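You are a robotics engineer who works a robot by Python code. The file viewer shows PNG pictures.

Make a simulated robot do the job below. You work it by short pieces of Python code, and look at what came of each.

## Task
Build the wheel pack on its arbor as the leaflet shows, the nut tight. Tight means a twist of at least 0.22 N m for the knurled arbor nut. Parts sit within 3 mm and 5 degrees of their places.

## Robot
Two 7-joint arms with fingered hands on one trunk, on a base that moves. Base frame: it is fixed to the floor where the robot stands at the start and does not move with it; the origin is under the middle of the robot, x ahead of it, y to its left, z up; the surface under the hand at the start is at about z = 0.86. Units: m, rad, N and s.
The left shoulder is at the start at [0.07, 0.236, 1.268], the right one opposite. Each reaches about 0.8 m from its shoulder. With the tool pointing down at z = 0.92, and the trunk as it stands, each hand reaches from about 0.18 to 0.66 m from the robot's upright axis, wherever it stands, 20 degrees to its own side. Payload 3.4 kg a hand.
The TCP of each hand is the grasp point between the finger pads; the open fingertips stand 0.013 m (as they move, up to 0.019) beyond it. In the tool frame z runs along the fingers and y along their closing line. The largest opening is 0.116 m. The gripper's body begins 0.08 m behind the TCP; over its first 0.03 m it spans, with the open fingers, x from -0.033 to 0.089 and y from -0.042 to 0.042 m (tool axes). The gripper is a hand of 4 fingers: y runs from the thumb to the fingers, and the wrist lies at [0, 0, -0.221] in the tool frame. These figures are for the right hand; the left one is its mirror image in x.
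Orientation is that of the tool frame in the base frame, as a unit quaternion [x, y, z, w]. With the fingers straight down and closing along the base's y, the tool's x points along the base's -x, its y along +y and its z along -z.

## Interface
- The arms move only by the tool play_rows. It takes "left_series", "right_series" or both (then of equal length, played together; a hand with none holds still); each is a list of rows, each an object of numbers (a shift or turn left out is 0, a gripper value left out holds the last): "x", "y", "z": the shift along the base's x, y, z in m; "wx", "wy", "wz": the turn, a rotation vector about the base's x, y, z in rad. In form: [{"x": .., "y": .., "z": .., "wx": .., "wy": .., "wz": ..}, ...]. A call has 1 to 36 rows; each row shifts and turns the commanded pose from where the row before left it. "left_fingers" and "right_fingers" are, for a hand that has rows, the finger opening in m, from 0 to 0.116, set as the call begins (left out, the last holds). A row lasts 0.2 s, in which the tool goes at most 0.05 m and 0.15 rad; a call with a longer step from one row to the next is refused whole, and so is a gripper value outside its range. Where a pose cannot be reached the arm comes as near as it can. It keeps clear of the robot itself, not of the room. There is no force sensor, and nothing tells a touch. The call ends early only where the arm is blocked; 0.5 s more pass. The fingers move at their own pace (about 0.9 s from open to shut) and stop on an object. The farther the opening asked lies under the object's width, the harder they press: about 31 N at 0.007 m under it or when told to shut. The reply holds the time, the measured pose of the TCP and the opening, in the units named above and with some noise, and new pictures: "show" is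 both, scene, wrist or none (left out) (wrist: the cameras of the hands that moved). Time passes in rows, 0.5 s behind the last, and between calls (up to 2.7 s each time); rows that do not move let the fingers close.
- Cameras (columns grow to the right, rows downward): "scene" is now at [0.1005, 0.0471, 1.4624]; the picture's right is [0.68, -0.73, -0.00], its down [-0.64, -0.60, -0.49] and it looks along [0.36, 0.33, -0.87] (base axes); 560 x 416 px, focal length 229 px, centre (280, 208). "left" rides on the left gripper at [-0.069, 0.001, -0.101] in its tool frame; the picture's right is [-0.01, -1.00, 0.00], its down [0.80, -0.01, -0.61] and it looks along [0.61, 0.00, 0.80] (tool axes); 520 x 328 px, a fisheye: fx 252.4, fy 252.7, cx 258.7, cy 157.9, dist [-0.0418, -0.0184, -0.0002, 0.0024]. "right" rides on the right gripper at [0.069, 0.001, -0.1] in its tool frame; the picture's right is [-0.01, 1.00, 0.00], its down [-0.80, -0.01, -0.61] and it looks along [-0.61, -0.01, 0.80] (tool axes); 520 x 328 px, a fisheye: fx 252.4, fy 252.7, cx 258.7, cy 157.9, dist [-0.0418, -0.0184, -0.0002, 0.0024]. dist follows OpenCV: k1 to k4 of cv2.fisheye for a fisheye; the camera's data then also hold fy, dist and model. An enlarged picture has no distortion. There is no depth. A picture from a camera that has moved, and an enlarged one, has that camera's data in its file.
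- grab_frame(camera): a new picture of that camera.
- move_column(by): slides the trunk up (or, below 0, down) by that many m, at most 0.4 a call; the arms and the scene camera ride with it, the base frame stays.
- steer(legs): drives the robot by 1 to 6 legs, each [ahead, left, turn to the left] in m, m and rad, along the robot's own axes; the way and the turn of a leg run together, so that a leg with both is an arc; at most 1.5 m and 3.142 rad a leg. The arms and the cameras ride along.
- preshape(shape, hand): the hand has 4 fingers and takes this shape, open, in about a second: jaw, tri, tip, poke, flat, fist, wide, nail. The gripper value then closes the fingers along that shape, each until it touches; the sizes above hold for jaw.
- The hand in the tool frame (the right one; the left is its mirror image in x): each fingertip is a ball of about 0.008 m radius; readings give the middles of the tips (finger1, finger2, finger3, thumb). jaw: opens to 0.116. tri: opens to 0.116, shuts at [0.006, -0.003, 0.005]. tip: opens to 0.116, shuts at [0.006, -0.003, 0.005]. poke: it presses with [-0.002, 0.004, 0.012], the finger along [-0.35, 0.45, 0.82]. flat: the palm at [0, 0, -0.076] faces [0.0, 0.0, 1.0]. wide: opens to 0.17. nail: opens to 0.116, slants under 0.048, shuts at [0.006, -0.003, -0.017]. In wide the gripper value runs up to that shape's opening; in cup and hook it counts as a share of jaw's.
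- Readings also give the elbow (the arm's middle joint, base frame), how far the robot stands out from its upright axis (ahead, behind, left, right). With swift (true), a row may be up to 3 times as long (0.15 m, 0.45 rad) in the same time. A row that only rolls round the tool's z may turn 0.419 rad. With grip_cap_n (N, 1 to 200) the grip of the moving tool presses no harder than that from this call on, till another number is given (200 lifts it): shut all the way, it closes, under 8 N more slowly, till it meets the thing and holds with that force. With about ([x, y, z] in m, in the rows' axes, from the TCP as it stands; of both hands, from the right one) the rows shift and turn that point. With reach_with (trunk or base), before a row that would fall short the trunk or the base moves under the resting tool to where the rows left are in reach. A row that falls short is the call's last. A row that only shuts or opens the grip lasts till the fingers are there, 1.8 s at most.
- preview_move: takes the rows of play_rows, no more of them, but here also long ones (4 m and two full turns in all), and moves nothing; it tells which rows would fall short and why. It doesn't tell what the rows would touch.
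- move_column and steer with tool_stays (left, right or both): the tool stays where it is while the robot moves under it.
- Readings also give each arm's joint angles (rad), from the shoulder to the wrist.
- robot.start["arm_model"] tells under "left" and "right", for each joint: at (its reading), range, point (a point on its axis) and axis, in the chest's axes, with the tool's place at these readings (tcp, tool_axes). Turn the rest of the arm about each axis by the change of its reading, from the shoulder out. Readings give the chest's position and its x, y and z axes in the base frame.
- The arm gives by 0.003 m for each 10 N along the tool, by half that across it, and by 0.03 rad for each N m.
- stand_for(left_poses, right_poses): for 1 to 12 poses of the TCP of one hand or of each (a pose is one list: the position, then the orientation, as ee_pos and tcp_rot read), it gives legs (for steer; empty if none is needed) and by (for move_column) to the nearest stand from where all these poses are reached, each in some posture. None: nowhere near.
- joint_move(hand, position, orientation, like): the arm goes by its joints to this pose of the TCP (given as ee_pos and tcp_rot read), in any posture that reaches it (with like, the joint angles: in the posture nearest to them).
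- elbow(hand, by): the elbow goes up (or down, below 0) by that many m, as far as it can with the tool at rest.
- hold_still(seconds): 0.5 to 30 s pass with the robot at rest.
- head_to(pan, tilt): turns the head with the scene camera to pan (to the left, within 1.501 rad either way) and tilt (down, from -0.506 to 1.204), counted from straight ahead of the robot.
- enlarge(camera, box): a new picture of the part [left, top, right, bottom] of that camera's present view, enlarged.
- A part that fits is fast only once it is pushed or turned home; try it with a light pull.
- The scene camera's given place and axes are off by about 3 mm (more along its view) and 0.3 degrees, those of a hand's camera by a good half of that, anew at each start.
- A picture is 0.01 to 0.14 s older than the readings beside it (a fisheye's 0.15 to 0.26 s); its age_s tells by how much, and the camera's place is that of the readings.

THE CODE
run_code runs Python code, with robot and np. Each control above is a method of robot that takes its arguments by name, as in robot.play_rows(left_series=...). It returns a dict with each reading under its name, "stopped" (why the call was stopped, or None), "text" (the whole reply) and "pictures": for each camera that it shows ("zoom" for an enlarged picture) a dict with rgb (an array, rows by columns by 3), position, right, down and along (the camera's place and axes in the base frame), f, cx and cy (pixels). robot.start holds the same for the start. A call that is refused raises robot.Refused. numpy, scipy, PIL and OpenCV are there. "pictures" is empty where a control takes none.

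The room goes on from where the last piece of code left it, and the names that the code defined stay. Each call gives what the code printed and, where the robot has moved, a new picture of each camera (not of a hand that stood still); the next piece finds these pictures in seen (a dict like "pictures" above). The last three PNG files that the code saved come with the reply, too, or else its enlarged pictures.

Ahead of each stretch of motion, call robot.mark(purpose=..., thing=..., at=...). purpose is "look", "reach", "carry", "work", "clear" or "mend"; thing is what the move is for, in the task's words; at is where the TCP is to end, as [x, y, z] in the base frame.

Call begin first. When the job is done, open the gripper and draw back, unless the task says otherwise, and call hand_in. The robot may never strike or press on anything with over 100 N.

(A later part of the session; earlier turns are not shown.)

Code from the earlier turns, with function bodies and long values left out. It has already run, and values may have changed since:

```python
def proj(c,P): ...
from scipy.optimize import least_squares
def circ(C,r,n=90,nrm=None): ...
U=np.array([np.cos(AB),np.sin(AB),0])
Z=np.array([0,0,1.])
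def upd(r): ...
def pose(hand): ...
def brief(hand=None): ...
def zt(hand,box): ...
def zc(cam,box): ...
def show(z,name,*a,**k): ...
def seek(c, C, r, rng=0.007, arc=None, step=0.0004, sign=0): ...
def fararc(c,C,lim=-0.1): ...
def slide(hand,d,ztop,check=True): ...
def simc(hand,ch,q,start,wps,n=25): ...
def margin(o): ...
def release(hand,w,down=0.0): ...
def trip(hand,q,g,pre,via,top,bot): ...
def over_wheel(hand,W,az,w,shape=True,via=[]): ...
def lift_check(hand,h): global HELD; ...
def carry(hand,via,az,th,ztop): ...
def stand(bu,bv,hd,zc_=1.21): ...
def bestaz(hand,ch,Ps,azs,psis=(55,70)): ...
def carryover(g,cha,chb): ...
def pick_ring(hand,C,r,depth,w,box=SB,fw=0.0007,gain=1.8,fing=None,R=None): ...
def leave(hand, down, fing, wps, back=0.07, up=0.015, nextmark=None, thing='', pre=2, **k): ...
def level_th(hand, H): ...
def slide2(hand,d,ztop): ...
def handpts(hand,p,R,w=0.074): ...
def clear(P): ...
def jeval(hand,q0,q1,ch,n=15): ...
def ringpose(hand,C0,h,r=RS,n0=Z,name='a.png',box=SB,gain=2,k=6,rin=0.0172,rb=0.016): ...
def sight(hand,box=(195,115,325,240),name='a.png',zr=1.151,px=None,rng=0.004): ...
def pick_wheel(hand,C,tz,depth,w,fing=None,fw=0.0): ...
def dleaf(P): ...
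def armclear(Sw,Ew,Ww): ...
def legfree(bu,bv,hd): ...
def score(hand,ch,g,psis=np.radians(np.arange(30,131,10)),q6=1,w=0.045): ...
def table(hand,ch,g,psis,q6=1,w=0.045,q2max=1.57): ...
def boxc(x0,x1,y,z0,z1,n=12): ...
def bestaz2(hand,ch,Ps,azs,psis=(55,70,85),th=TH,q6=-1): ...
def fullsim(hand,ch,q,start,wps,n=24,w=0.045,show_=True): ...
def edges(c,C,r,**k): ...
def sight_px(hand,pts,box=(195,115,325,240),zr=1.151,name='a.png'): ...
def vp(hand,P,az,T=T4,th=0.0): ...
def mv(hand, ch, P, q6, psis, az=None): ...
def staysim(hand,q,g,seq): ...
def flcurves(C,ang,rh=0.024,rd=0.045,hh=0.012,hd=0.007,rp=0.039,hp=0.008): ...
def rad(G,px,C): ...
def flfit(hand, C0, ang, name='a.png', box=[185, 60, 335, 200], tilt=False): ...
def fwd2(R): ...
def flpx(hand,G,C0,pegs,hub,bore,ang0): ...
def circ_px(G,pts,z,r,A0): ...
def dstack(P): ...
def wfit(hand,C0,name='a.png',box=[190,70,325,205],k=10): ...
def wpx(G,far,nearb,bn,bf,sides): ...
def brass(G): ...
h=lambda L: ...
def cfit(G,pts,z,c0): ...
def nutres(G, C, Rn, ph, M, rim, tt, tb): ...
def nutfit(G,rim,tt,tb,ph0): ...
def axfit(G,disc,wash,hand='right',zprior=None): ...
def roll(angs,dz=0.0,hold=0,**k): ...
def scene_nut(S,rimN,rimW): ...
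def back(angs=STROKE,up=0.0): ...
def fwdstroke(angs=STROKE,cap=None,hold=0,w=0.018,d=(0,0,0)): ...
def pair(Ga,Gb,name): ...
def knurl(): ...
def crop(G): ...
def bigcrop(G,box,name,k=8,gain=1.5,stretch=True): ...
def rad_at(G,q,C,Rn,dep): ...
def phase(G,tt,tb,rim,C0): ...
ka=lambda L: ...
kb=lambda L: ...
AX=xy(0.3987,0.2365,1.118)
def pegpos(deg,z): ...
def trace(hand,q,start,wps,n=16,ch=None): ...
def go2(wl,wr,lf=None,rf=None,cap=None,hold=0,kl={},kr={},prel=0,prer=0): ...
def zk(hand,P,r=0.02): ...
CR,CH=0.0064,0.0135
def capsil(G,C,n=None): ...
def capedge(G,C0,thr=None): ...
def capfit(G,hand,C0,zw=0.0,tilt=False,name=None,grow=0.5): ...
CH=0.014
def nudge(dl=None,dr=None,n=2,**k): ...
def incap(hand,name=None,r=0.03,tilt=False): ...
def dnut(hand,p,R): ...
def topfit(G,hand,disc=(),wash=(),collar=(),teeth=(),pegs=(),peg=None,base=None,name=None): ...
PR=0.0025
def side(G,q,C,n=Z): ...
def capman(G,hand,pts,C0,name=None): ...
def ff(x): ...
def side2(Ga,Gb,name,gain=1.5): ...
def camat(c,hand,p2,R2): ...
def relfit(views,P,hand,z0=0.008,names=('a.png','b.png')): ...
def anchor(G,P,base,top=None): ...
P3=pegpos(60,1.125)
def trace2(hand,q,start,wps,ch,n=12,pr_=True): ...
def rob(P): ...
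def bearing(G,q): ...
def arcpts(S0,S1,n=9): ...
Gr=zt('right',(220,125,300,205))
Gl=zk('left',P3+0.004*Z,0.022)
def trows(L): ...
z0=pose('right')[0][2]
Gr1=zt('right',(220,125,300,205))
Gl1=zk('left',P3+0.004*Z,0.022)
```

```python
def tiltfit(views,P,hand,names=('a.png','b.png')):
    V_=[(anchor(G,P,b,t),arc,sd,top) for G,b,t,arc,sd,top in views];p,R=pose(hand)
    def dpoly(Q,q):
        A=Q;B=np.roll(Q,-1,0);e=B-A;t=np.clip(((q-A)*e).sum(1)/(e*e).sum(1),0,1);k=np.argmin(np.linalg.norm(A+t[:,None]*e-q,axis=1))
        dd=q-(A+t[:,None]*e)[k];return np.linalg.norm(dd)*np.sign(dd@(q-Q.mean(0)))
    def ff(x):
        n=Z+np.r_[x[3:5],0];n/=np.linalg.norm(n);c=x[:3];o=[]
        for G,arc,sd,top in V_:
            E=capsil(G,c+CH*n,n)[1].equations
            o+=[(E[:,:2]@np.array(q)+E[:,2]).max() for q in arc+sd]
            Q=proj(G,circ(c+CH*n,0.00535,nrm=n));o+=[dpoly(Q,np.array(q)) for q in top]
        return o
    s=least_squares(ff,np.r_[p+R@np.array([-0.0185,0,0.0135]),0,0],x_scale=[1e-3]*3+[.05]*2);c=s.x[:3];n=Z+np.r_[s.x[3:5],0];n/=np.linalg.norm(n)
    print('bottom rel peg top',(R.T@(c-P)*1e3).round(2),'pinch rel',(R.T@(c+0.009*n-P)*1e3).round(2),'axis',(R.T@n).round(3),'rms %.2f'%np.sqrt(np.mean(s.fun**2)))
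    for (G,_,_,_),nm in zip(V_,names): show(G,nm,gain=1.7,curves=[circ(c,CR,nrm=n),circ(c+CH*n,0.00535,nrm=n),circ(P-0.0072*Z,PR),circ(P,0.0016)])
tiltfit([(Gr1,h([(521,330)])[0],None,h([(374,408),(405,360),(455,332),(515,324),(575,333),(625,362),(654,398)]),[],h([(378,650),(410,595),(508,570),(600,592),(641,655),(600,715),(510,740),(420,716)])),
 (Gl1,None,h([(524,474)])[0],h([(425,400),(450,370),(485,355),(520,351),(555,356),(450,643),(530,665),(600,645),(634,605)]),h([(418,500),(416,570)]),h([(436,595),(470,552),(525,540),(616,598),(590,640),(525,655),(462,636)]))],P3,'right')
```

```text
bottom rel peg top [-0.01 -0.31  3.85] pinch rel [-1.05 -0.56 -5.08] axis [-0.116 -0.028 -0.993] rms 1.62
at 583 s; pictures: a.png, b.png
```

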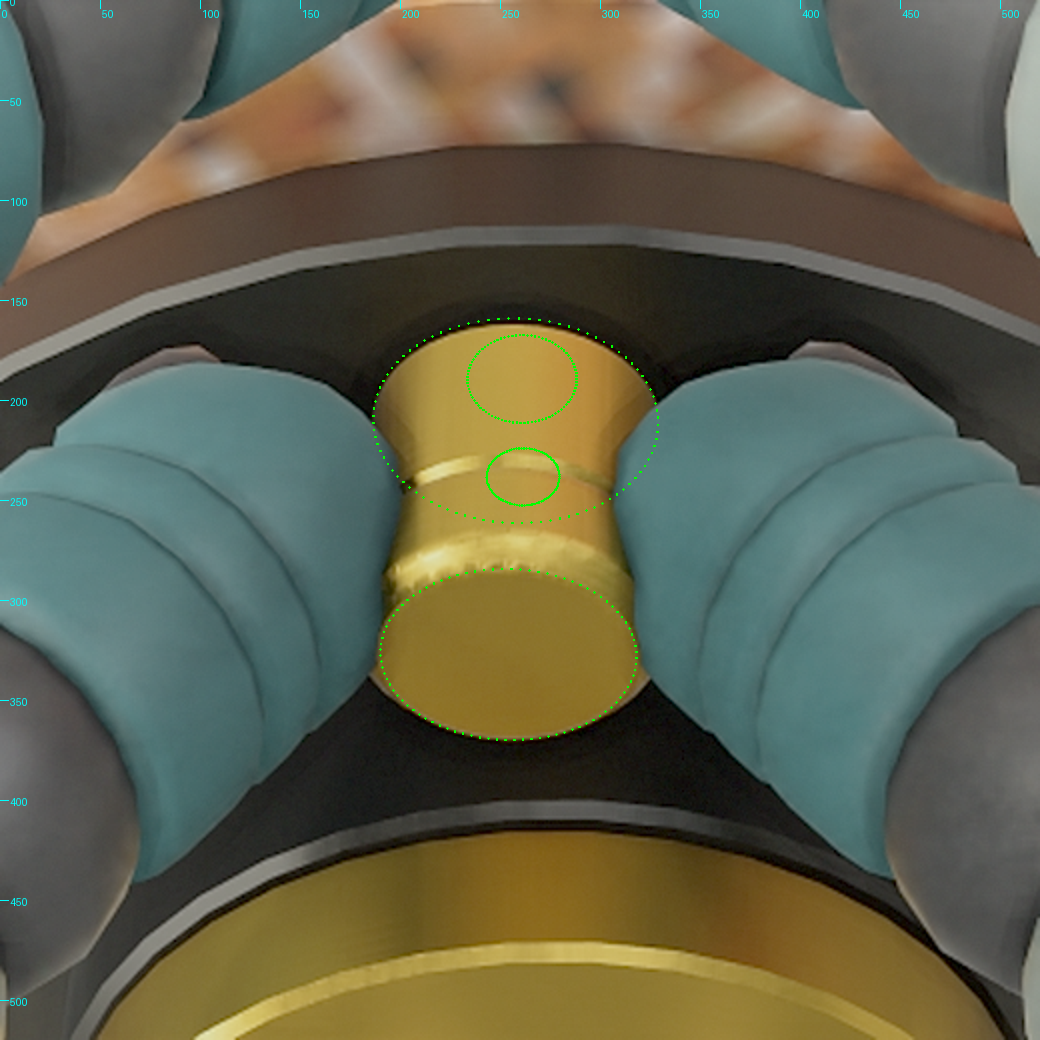

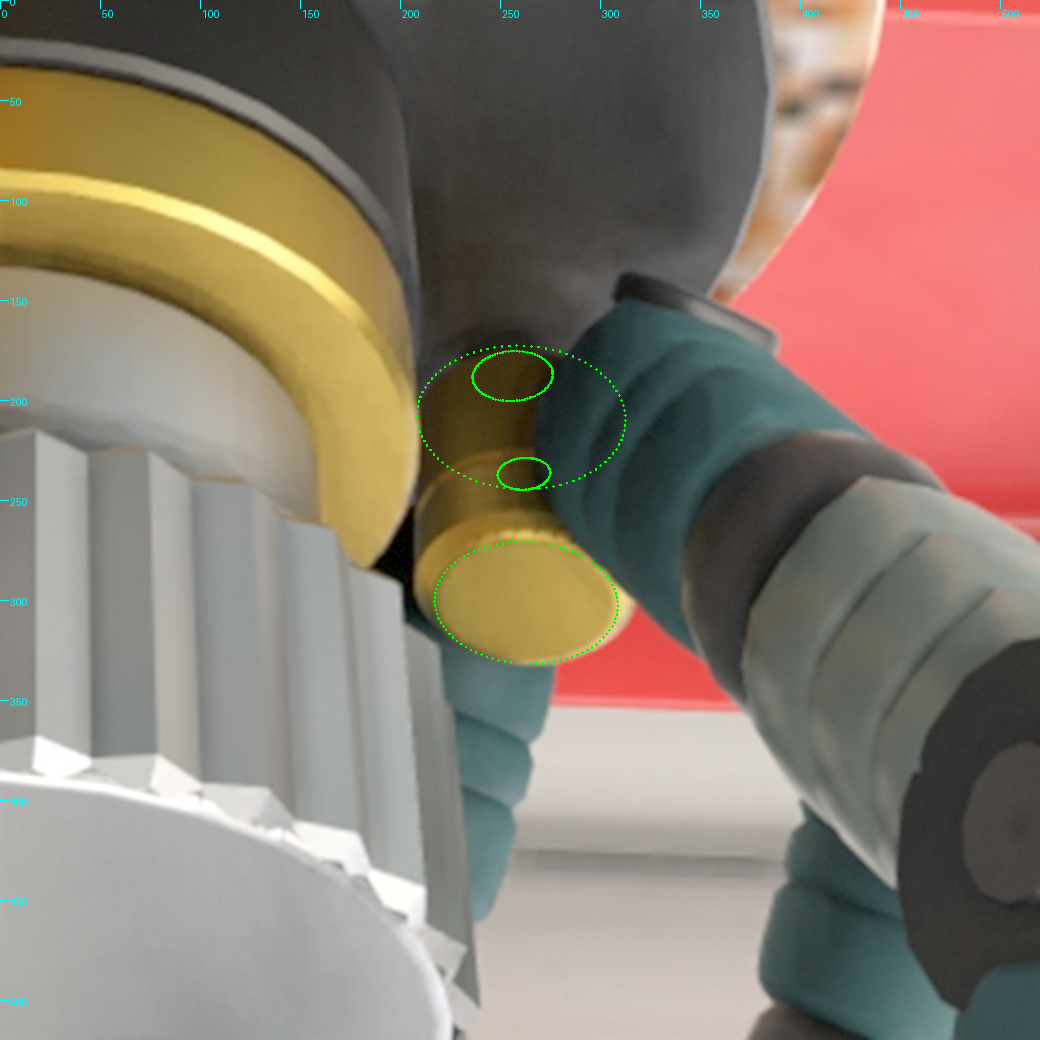

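```python
z1=pose('right')[0][2]
r=upd(robot.play_rows(right_series=trows([(0.9,0.35,0.3),(0.1,0,1.5),(0,0,2.0),(0,0,1.5),(0,0,0)])))
brief('right');print('down',(z1-pose('right')[0][2])*1e3)
Gr2=zt('right',(220,125,300,205)); Gl2=zk('left',P3+0.004*Z,0.022)
side2(Gr1,Gr2,'a.png',1.7);side2(Gl1,Gl2,'b.png',1.7)
```

```text
right tcp [0.3144 0.4071 1.1319] pinch uv [0.4171 0.2709 1.1269] tilt 0.1 w 0.0027 q [1.299, 0.532, -1.461, 2.012, -1.798, 1.641, -0.354] elb [0.6  0.03 1.34]
t 584.5 base [0.103, 0.0933, 1.121] chest [0.1042, 0.0954, 1.4019] stopped None
down 3.7000000000000366
at 585 s; pictures: scene, a.png, b.png
```

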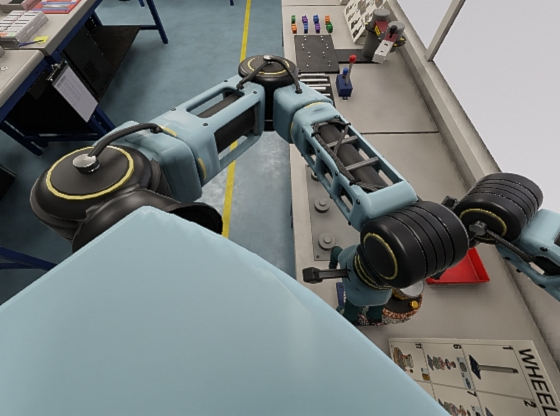

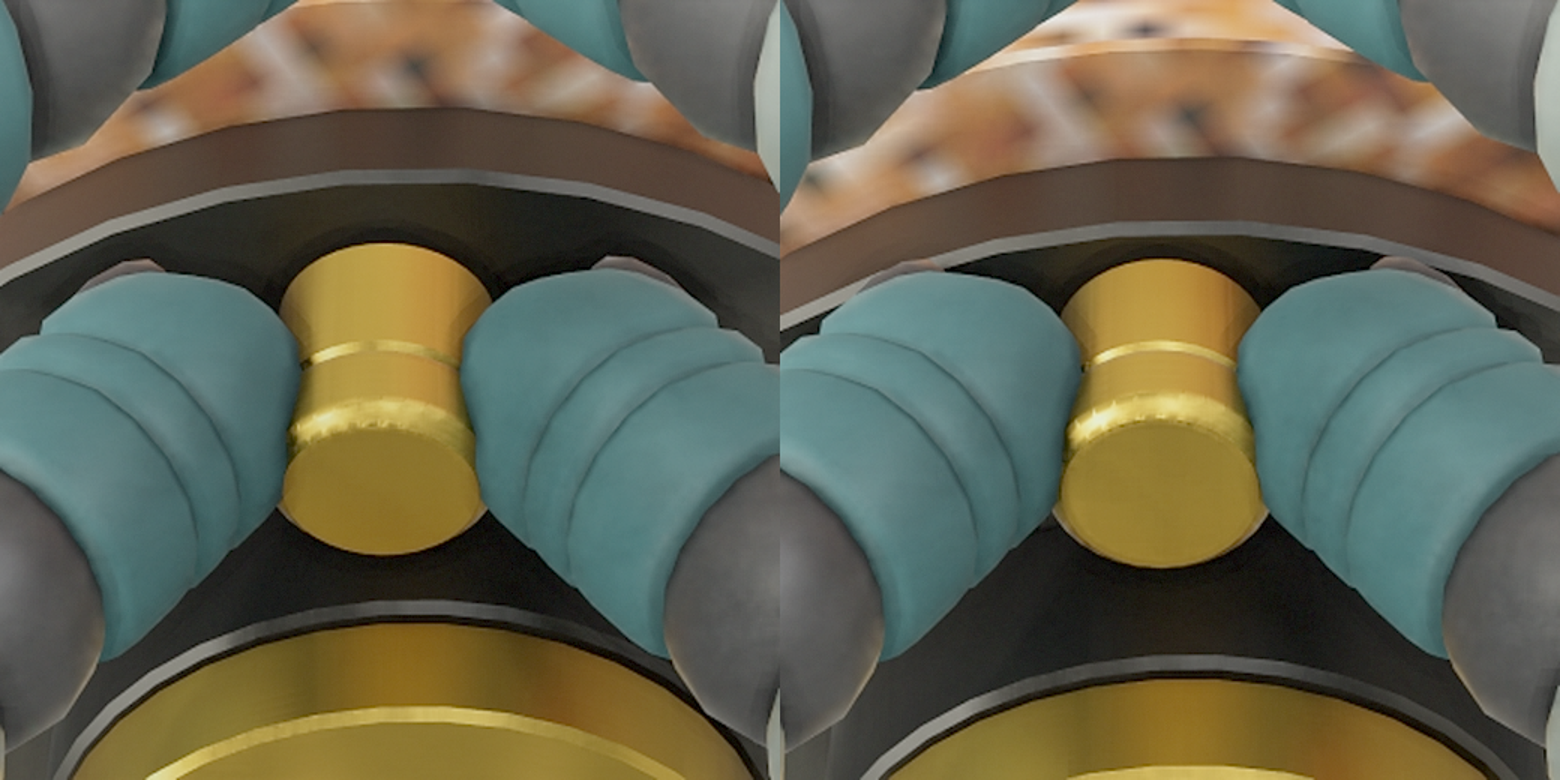

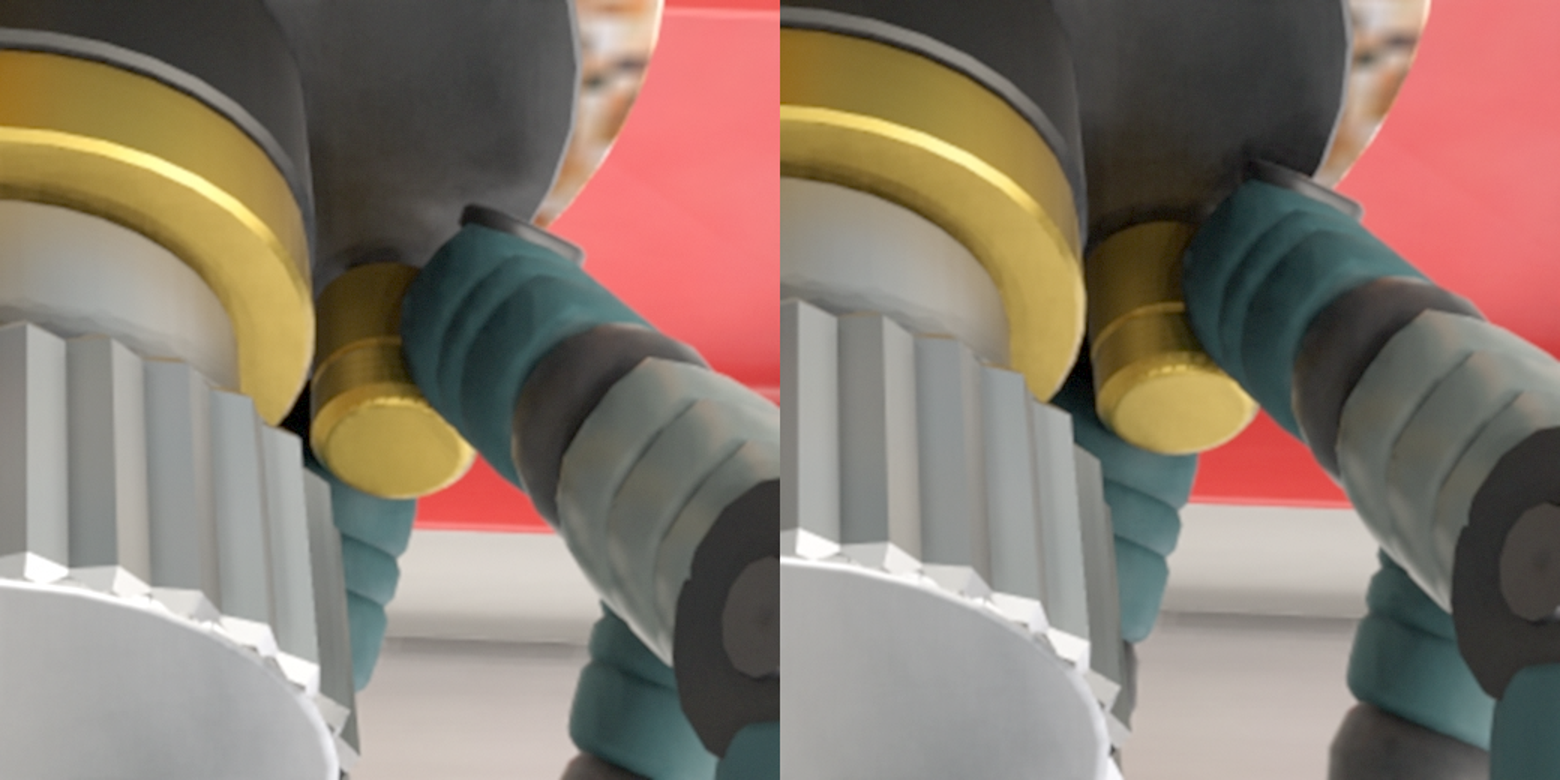

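```python
z2=pose('right')[0][2]
r=upd(robot.play_rows(right_series=trows([(0,0,1.7),(0,0,1.7),(0,0,1.6),(0,0,0),(0,0,0)])))
brief('right');print('down',(z2-pose('right')[0][2])*1e3,'total',(z0-pose('right')[0][2])*1e3,'of 14.0')
Gr3=zt('right',(220,125,300,205)); Gl3=zk('left',P3+0.004*Z,0.022)
side2(Gr2,Gr3,'a.png',1.7);side2(Gl2,Gl3,'b.png',1.7)
```

```text
right tcp [0.3133 0.4076 1.13  ] pinch uv [0.4162 0.2716 1.1251] tilt 0.3 w 0.0035 q [1.297, 0.529, -1.463, 2.002, -1.796, 1.639, -0.361] elb [0.6  0.04 1.34]
t 585.6 base [0.103, 0.0933, 1.121] chest [0.1042, 0.0932, 1.4027] stopped None
down 1.9000000000000128 total 8.800000000000141 of 14.0
at 586 s; pictures: scene, a.png, b.png
```

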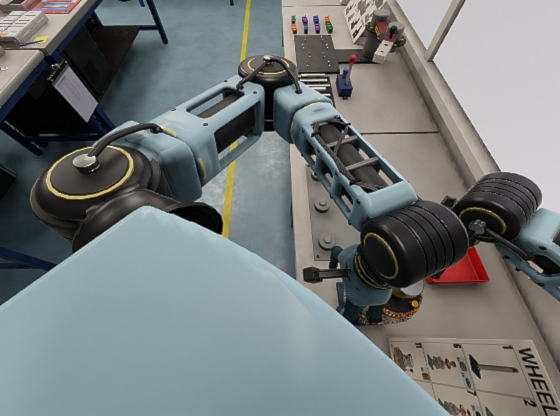

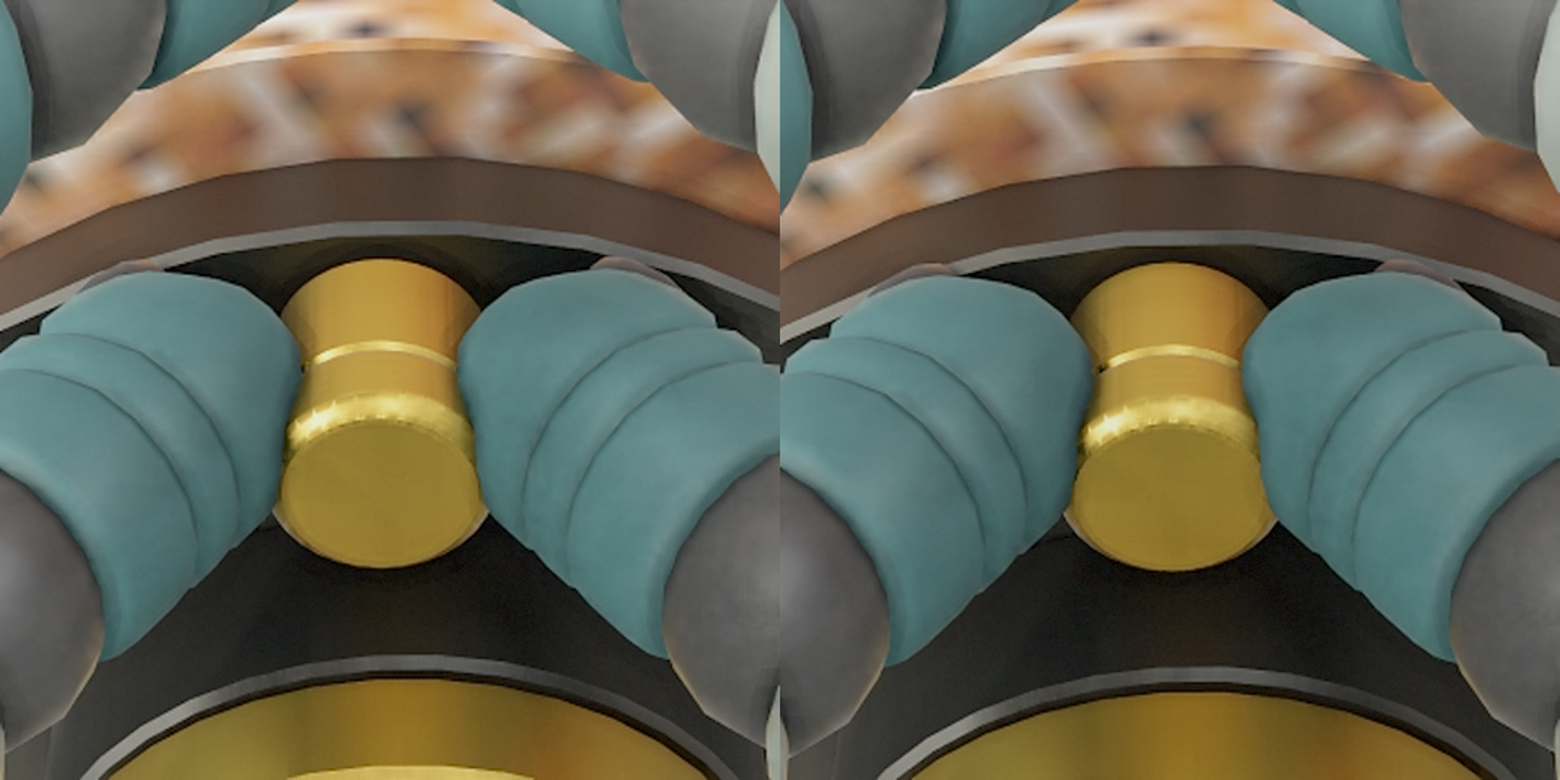

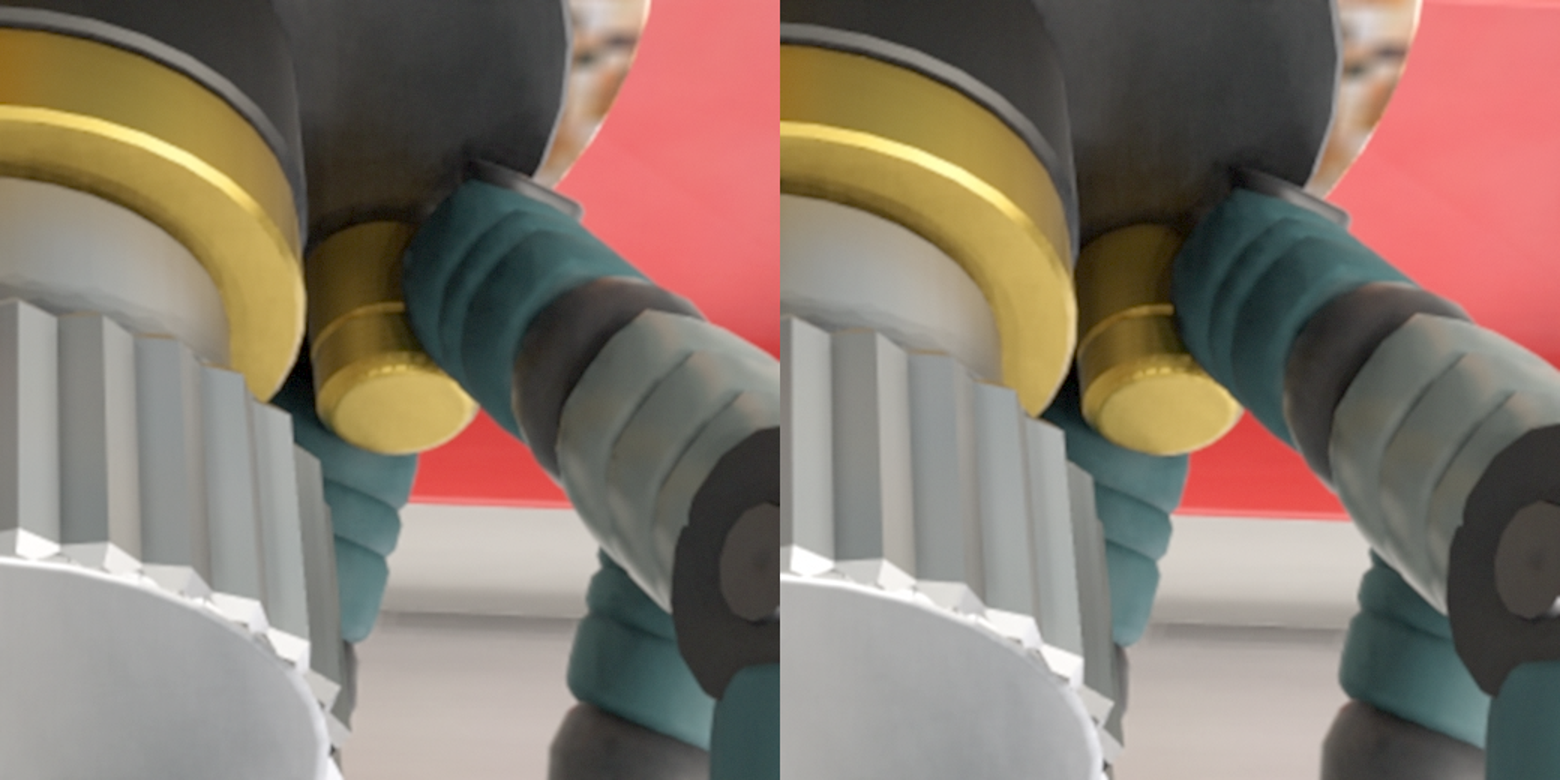

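```python
z3=pose('right')[0][2]
r=upd(robot.play_rows(right_series=trows([(0,0.3,-2.6),(0,0,-2.6),(0,0,-1.6),(0,0,-1.2),(0,0,0),(0,0,0)])))
brief('right');print('up',(pose('right')[0][2]-z3)*1e3,'rel start',(z0-pose('right')[0][2])*1e3,'cmd 6.0')
Gr4=zt('right',(220,125,300,205)); Gl4=zk('left',P3+0.004*Z,0.022)
side2(Gr3,Gr4,'a.png',1.7);side2(Gl3,Gl4,'b.png',1.7)
```

```text
right tcp [0.3152 0.4076 1.1326] pinch uv [0.418  0.2711 1.1275] tilt 0.2 w 0.0026 q [1.3, 0.534, -1.461, 2.018, -1.798, 1.642, -0.351] elb [0.6  0.03 1.34]
t 586.9 base [0.103, 0.0933, 1.121] chest [0.1052, 0.0958, 1.4028] stopped None
up 2.6000000000001577 rel start 6.199999999999983 cmd 6.0
at 587 s; pictures: scene, a.png, b.png
```

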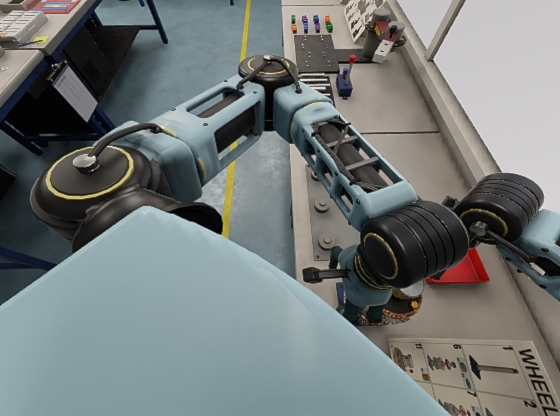

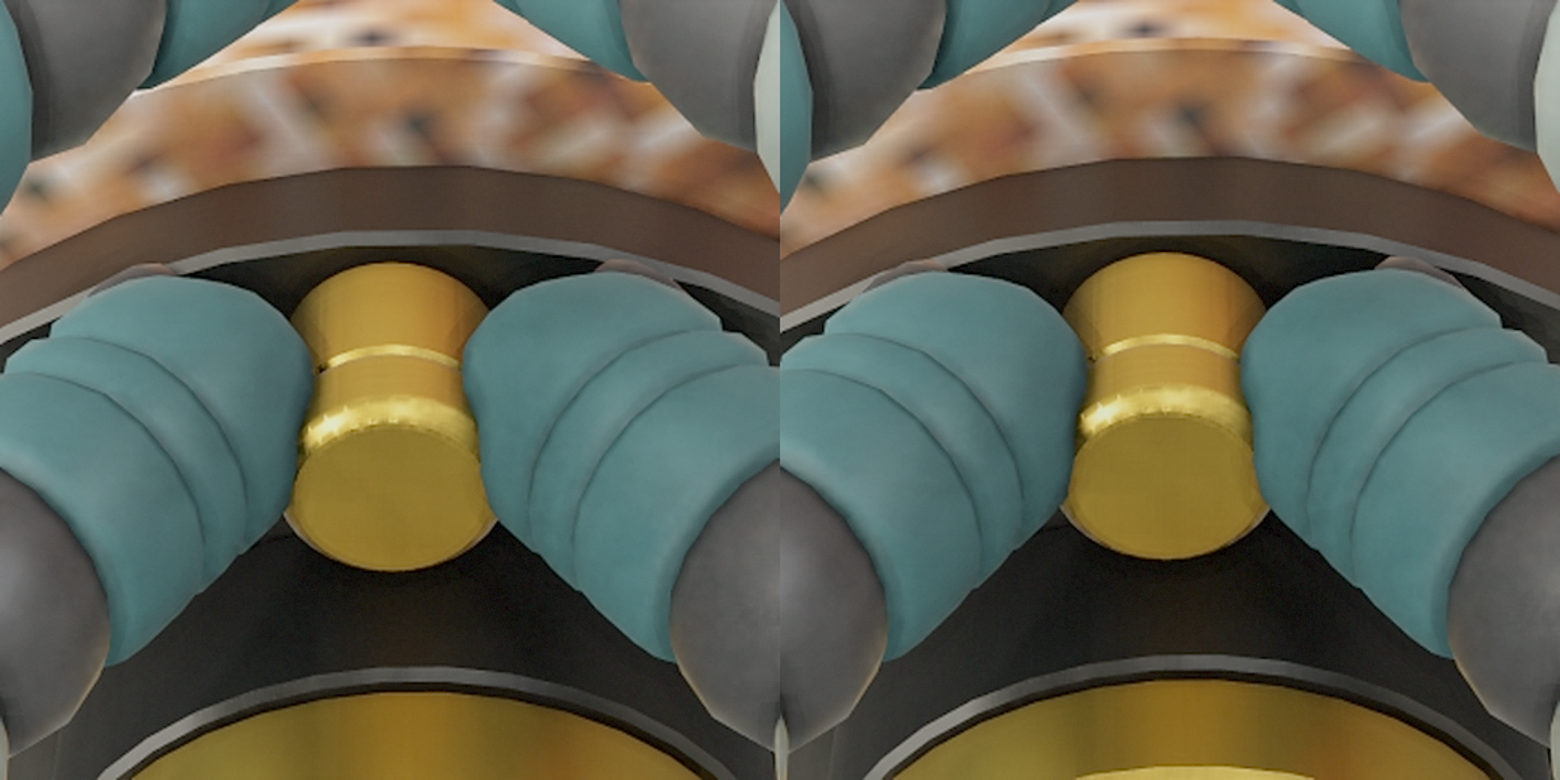

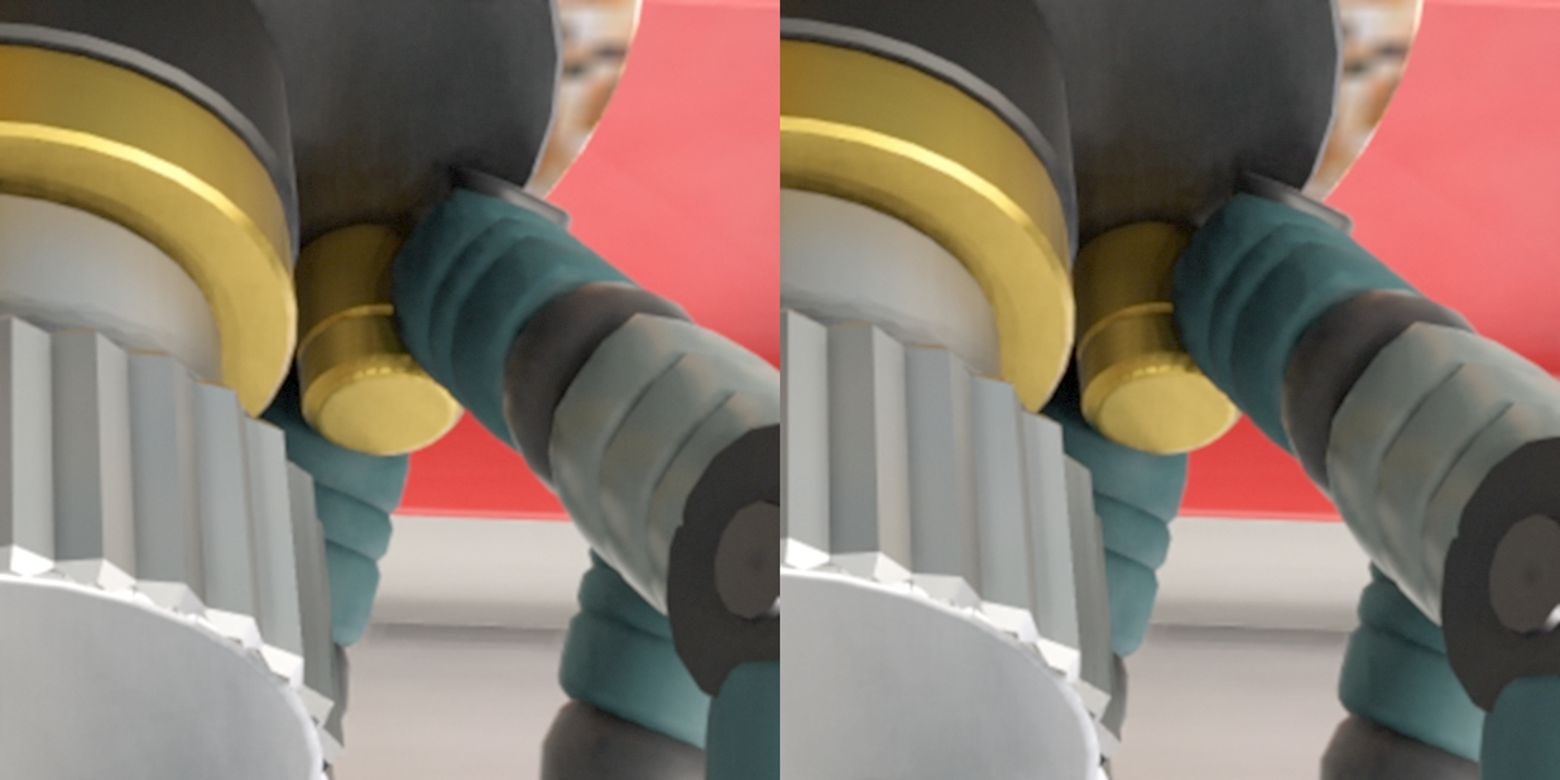

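```python
r=upd(robot.play_rows(right_series=trows([(0,0,-1.5),(0,0,0),(0,0,0)])))
brief('right');print('rel start',(z0-pose('right')[0][2])*1e3,'cmd 4.5')
Gr5=zt('right',(220,125,300,205)); Gl5=zk('left',P3+0.004*Z,0.022)
side2(Gr4,Gr5,'a.png',1.7);side2(Gl4,Gl5,'b.png',1.7)
```

```text
right tcp [0.3156 0.4084 1.1343] pinch uv [0.4186 0.2717 1.1292] tilt 0.2 w 0.0027 q [1.304, 0.538, -1.456, 2.023, -1.794, 1.646, -0.351] elb [0.6  0.04 1.34]
t 587.6 base [0.103, 0.0934, 1.121] chest [0.1052, 0.096, 1.4028] stopped None
rel start 4.4999999999999485 cmd 4.5
at 588 s; pictures: scene, a.png, b.png
```

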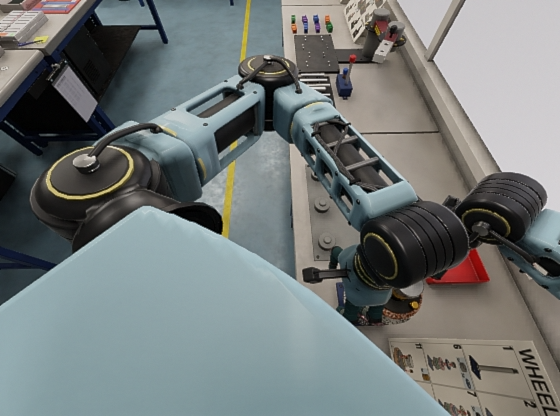

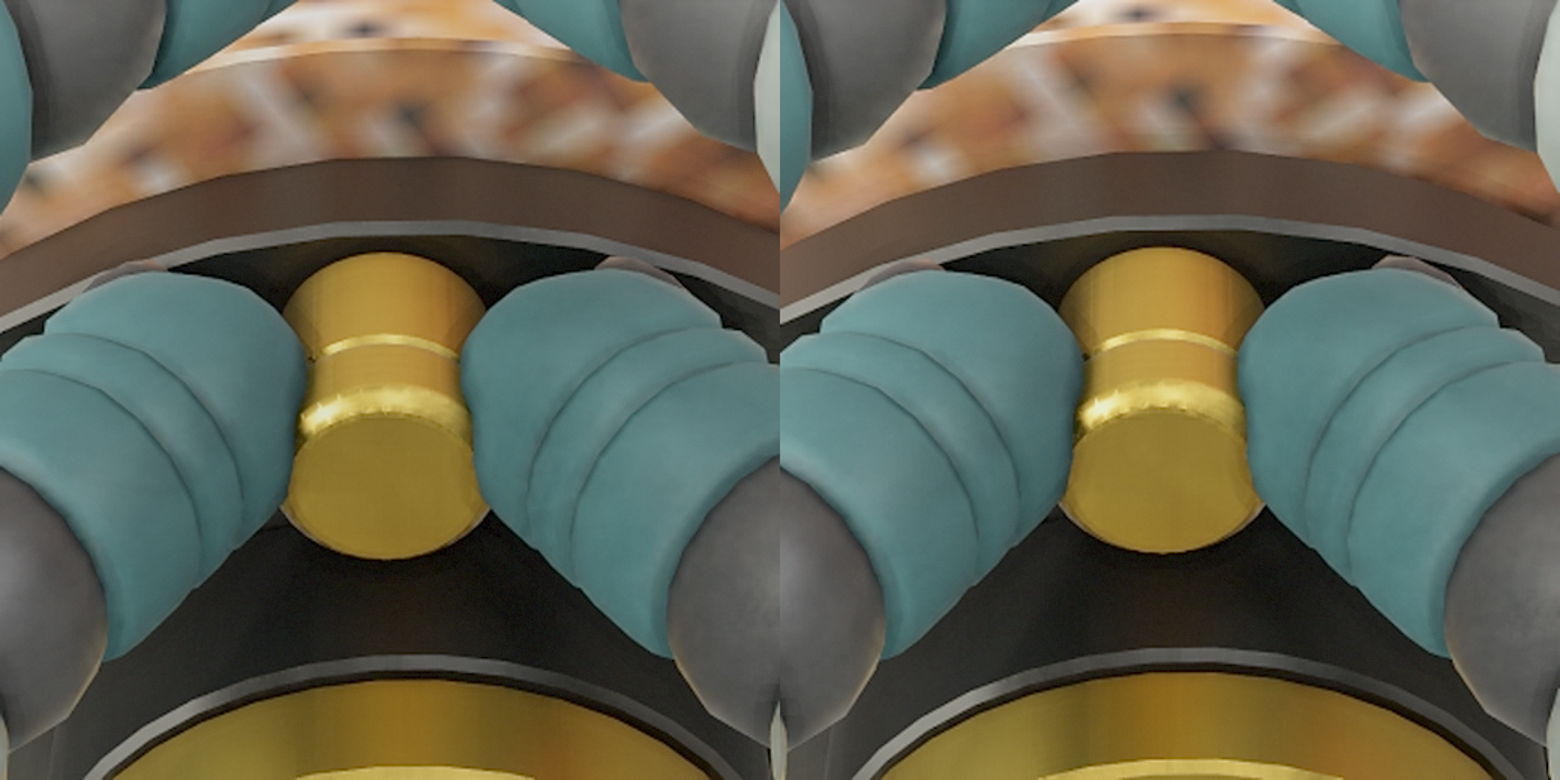

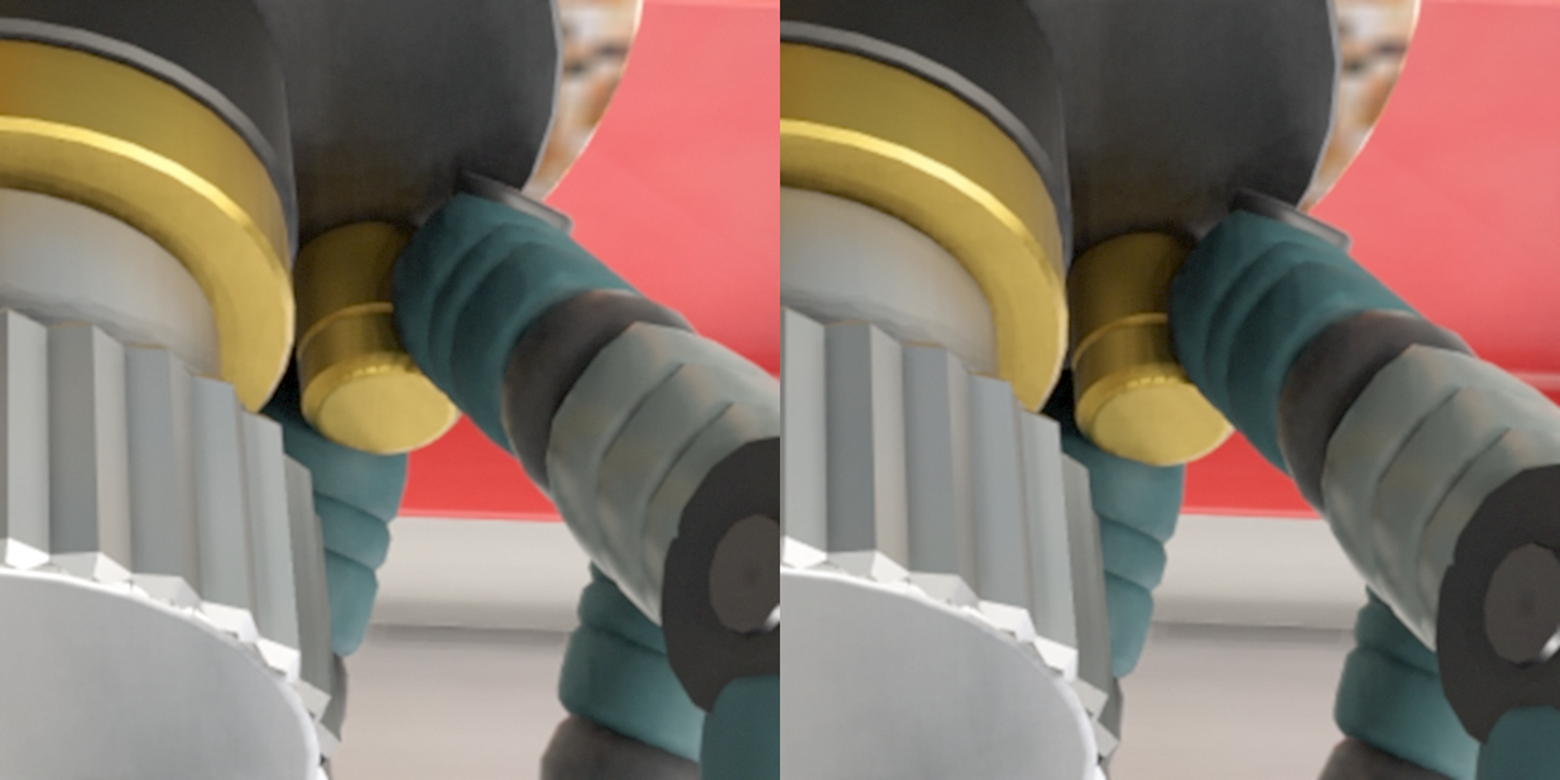

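```python
Wc=AX.copy();Wc[2]=1.138
HL1=zk('left',Wc-0.015*U,0.034);show(HL1,'a.png',gain=1.8)
HR1=zt('right',(215,165,305,235));show(HR1,'b.png',gain=1.8)
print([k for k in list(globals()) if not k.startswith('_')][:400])
```

```text
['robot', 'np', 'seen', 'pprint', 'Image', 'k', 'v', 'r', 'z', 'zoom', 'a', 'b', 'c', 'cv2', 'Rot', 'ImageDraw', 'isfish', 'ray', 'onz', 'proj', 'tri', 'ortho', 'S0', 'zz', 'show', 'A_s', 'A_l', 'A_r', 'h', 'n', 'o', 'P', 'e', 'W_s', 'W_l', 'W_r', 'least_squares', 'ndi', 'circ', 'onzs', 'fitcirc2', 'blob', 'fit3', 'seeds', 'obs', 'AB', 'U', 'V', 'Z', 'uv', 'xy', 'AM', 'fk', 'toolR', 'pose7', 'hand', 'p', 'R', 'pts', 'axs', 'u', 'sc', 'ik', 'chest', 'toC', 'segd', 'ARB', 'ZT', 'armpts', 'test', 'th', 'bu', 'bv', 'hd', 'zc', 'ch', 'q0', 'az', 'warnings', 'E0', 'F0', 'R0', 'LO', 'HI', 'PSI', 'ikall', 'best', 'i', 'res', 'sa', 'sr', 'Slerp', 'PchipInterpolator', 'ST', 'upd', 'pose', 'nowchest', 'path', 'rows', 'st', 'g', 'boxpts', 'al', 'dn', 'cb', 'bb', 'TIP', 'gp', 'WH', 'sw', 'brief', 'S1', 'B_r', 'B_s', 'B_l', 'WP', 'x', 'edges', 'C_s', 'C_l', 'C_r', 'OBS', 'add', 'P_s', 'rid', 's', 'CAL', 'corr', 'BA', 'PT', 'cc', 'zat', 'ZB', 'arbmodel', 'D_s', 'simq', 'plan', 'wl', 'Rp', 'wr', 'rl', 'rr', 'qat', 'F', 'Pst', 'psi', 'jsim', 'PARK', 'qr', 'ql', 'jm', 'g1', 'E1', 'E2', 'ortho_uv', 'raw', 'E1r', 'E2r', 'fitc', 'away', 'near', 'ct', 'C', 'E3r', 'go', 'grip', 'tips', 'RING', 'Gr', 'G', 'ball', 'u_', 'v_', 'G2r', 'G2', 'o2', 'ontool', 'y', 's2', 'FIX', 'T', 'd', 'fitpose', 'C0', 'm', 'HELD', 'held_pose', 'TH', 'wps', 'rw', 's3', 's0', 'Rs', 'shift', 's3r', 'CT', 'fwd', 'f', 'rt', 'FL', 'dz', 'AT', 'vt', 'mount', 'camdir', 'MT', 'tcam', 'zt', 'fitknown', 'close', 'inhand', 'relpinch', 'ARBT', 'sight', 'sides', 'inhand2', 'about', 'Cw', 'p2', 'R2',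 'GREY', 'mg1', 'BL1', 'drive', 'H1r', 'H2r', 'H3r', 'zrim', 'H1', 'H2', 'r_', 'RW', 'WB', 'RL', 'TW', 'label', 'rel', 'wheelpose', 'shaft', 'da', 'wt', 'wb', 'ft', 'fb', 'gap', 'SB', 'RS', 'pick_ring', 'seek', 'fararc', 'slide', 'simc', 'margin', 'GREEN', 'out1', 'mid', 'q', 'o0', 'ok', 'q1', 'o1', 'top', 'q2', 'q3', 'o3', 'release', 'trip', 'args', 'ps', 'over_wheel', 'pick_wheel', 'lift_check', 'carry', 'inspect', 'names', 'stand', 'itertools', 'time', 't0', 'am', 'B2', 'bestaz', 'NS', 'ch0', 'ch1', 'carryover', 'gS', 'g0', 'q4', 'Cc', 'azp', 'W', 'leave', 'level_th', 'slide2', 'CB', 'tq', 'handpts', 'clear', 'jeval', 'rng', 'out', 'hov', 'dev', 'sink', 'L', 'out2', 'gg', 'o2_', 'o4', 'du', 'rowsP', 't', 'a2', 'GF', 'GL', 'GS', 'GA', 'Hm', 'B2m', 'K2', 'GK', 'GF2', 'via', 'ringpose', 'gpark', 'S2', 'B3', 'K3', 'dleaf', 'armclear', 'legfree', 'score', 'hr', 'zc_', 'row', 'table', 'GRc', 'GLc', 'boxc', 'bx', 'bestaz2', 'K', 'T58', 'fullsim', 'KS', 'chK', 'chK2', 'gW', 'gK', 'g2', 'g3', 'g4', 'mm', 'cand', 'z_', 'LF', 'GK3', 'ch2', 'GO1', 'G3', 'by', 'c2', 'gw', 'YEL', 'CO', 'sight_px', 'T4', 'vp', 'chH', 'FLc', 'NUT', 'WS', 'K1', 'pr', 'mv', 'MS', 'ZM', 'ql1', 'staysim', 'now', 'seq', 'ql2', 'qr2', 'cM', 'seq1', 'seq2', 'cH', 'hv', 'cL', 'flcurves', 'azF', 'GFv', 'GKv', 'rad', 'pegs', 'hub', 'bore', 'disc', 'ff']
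at 588 s; pictures: a.png, b.png
```

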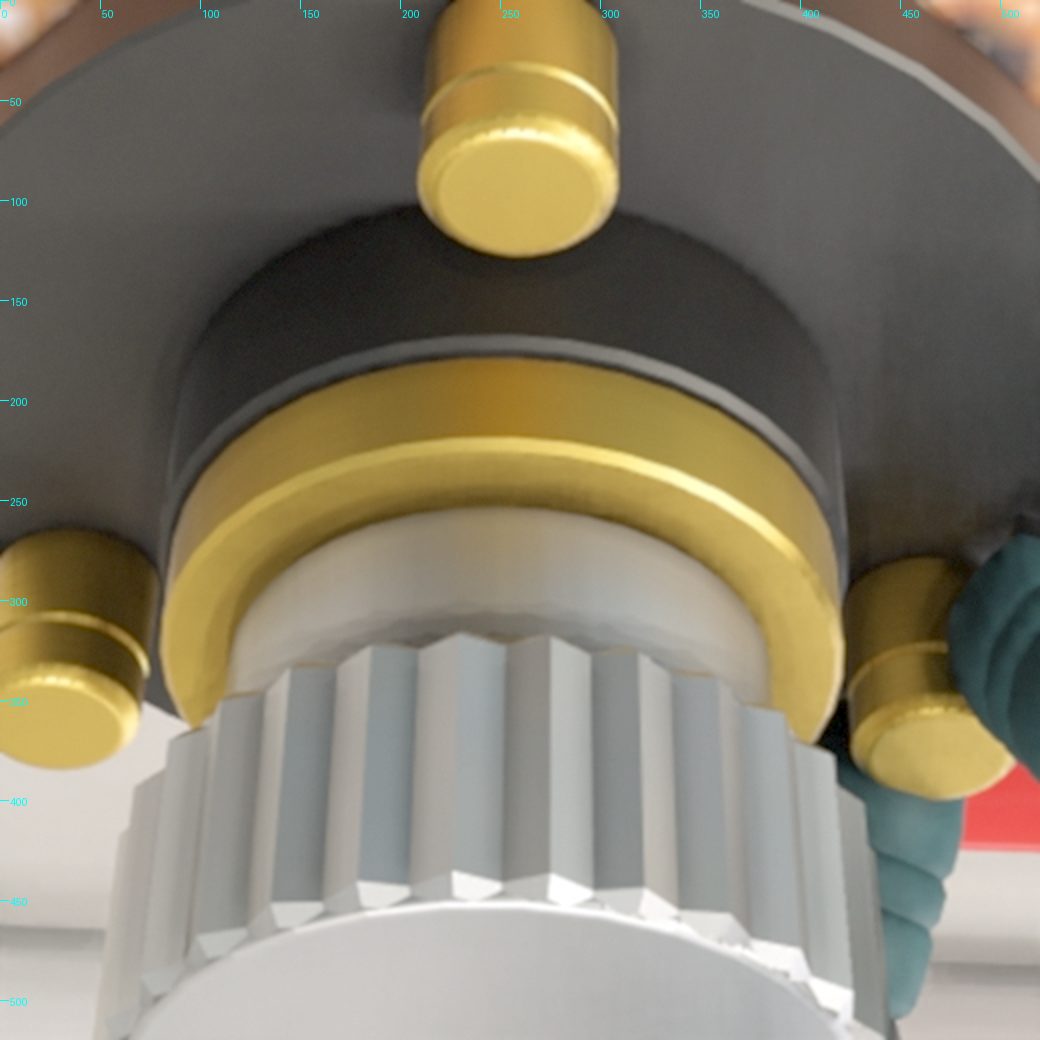

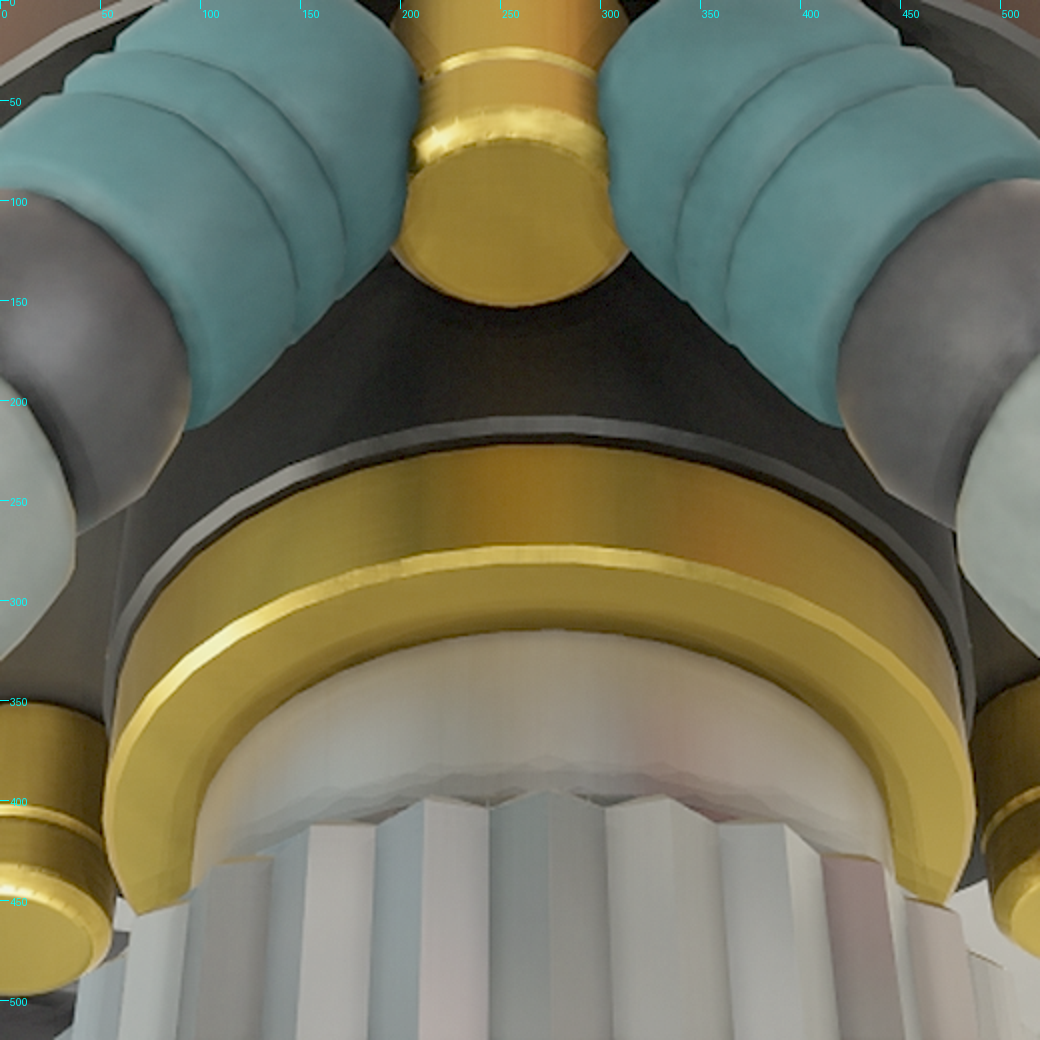

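```python
robot.mark(purpose='clear',thing='brass cap',at=list(map(float,pose('right')[0]+0.03*Z)))
r=upd(robot.play_rows(right_series=trows([(0,0,1.0),(0,0,0),(0,0,0),(0,0,0)]),right_fingers=0.026))
brief('right')
HL2=zk('left',Wc-0.015*U,0.034);HR2=zt('right',(215,165,305,235))
Gr6=zt('right',(220,125,300,205))
side2(HL1,HL2,'a.png',1.8);side2(HR1,HR2,'b.png',1.8);side2(Gr5,Gr6,'c.png',1.7)
```

```text
right tcp [0.316  0.4083 1.1347] pinch uv [0.419  0.2715 1.1297] tilt 0.1 w 0.0265 q [1.304, 0.538, -1.456, 2.021, -1.791, 1.646, -0.353] elb [0.6  0.04 1.34]
t 589.2 base [0.103, 0.0933, 1.121] chest [0.1051, 0.0958, 1.4029] stopped None
at 589 s; pictures: scene, right, a.png, b.png, c.png
```

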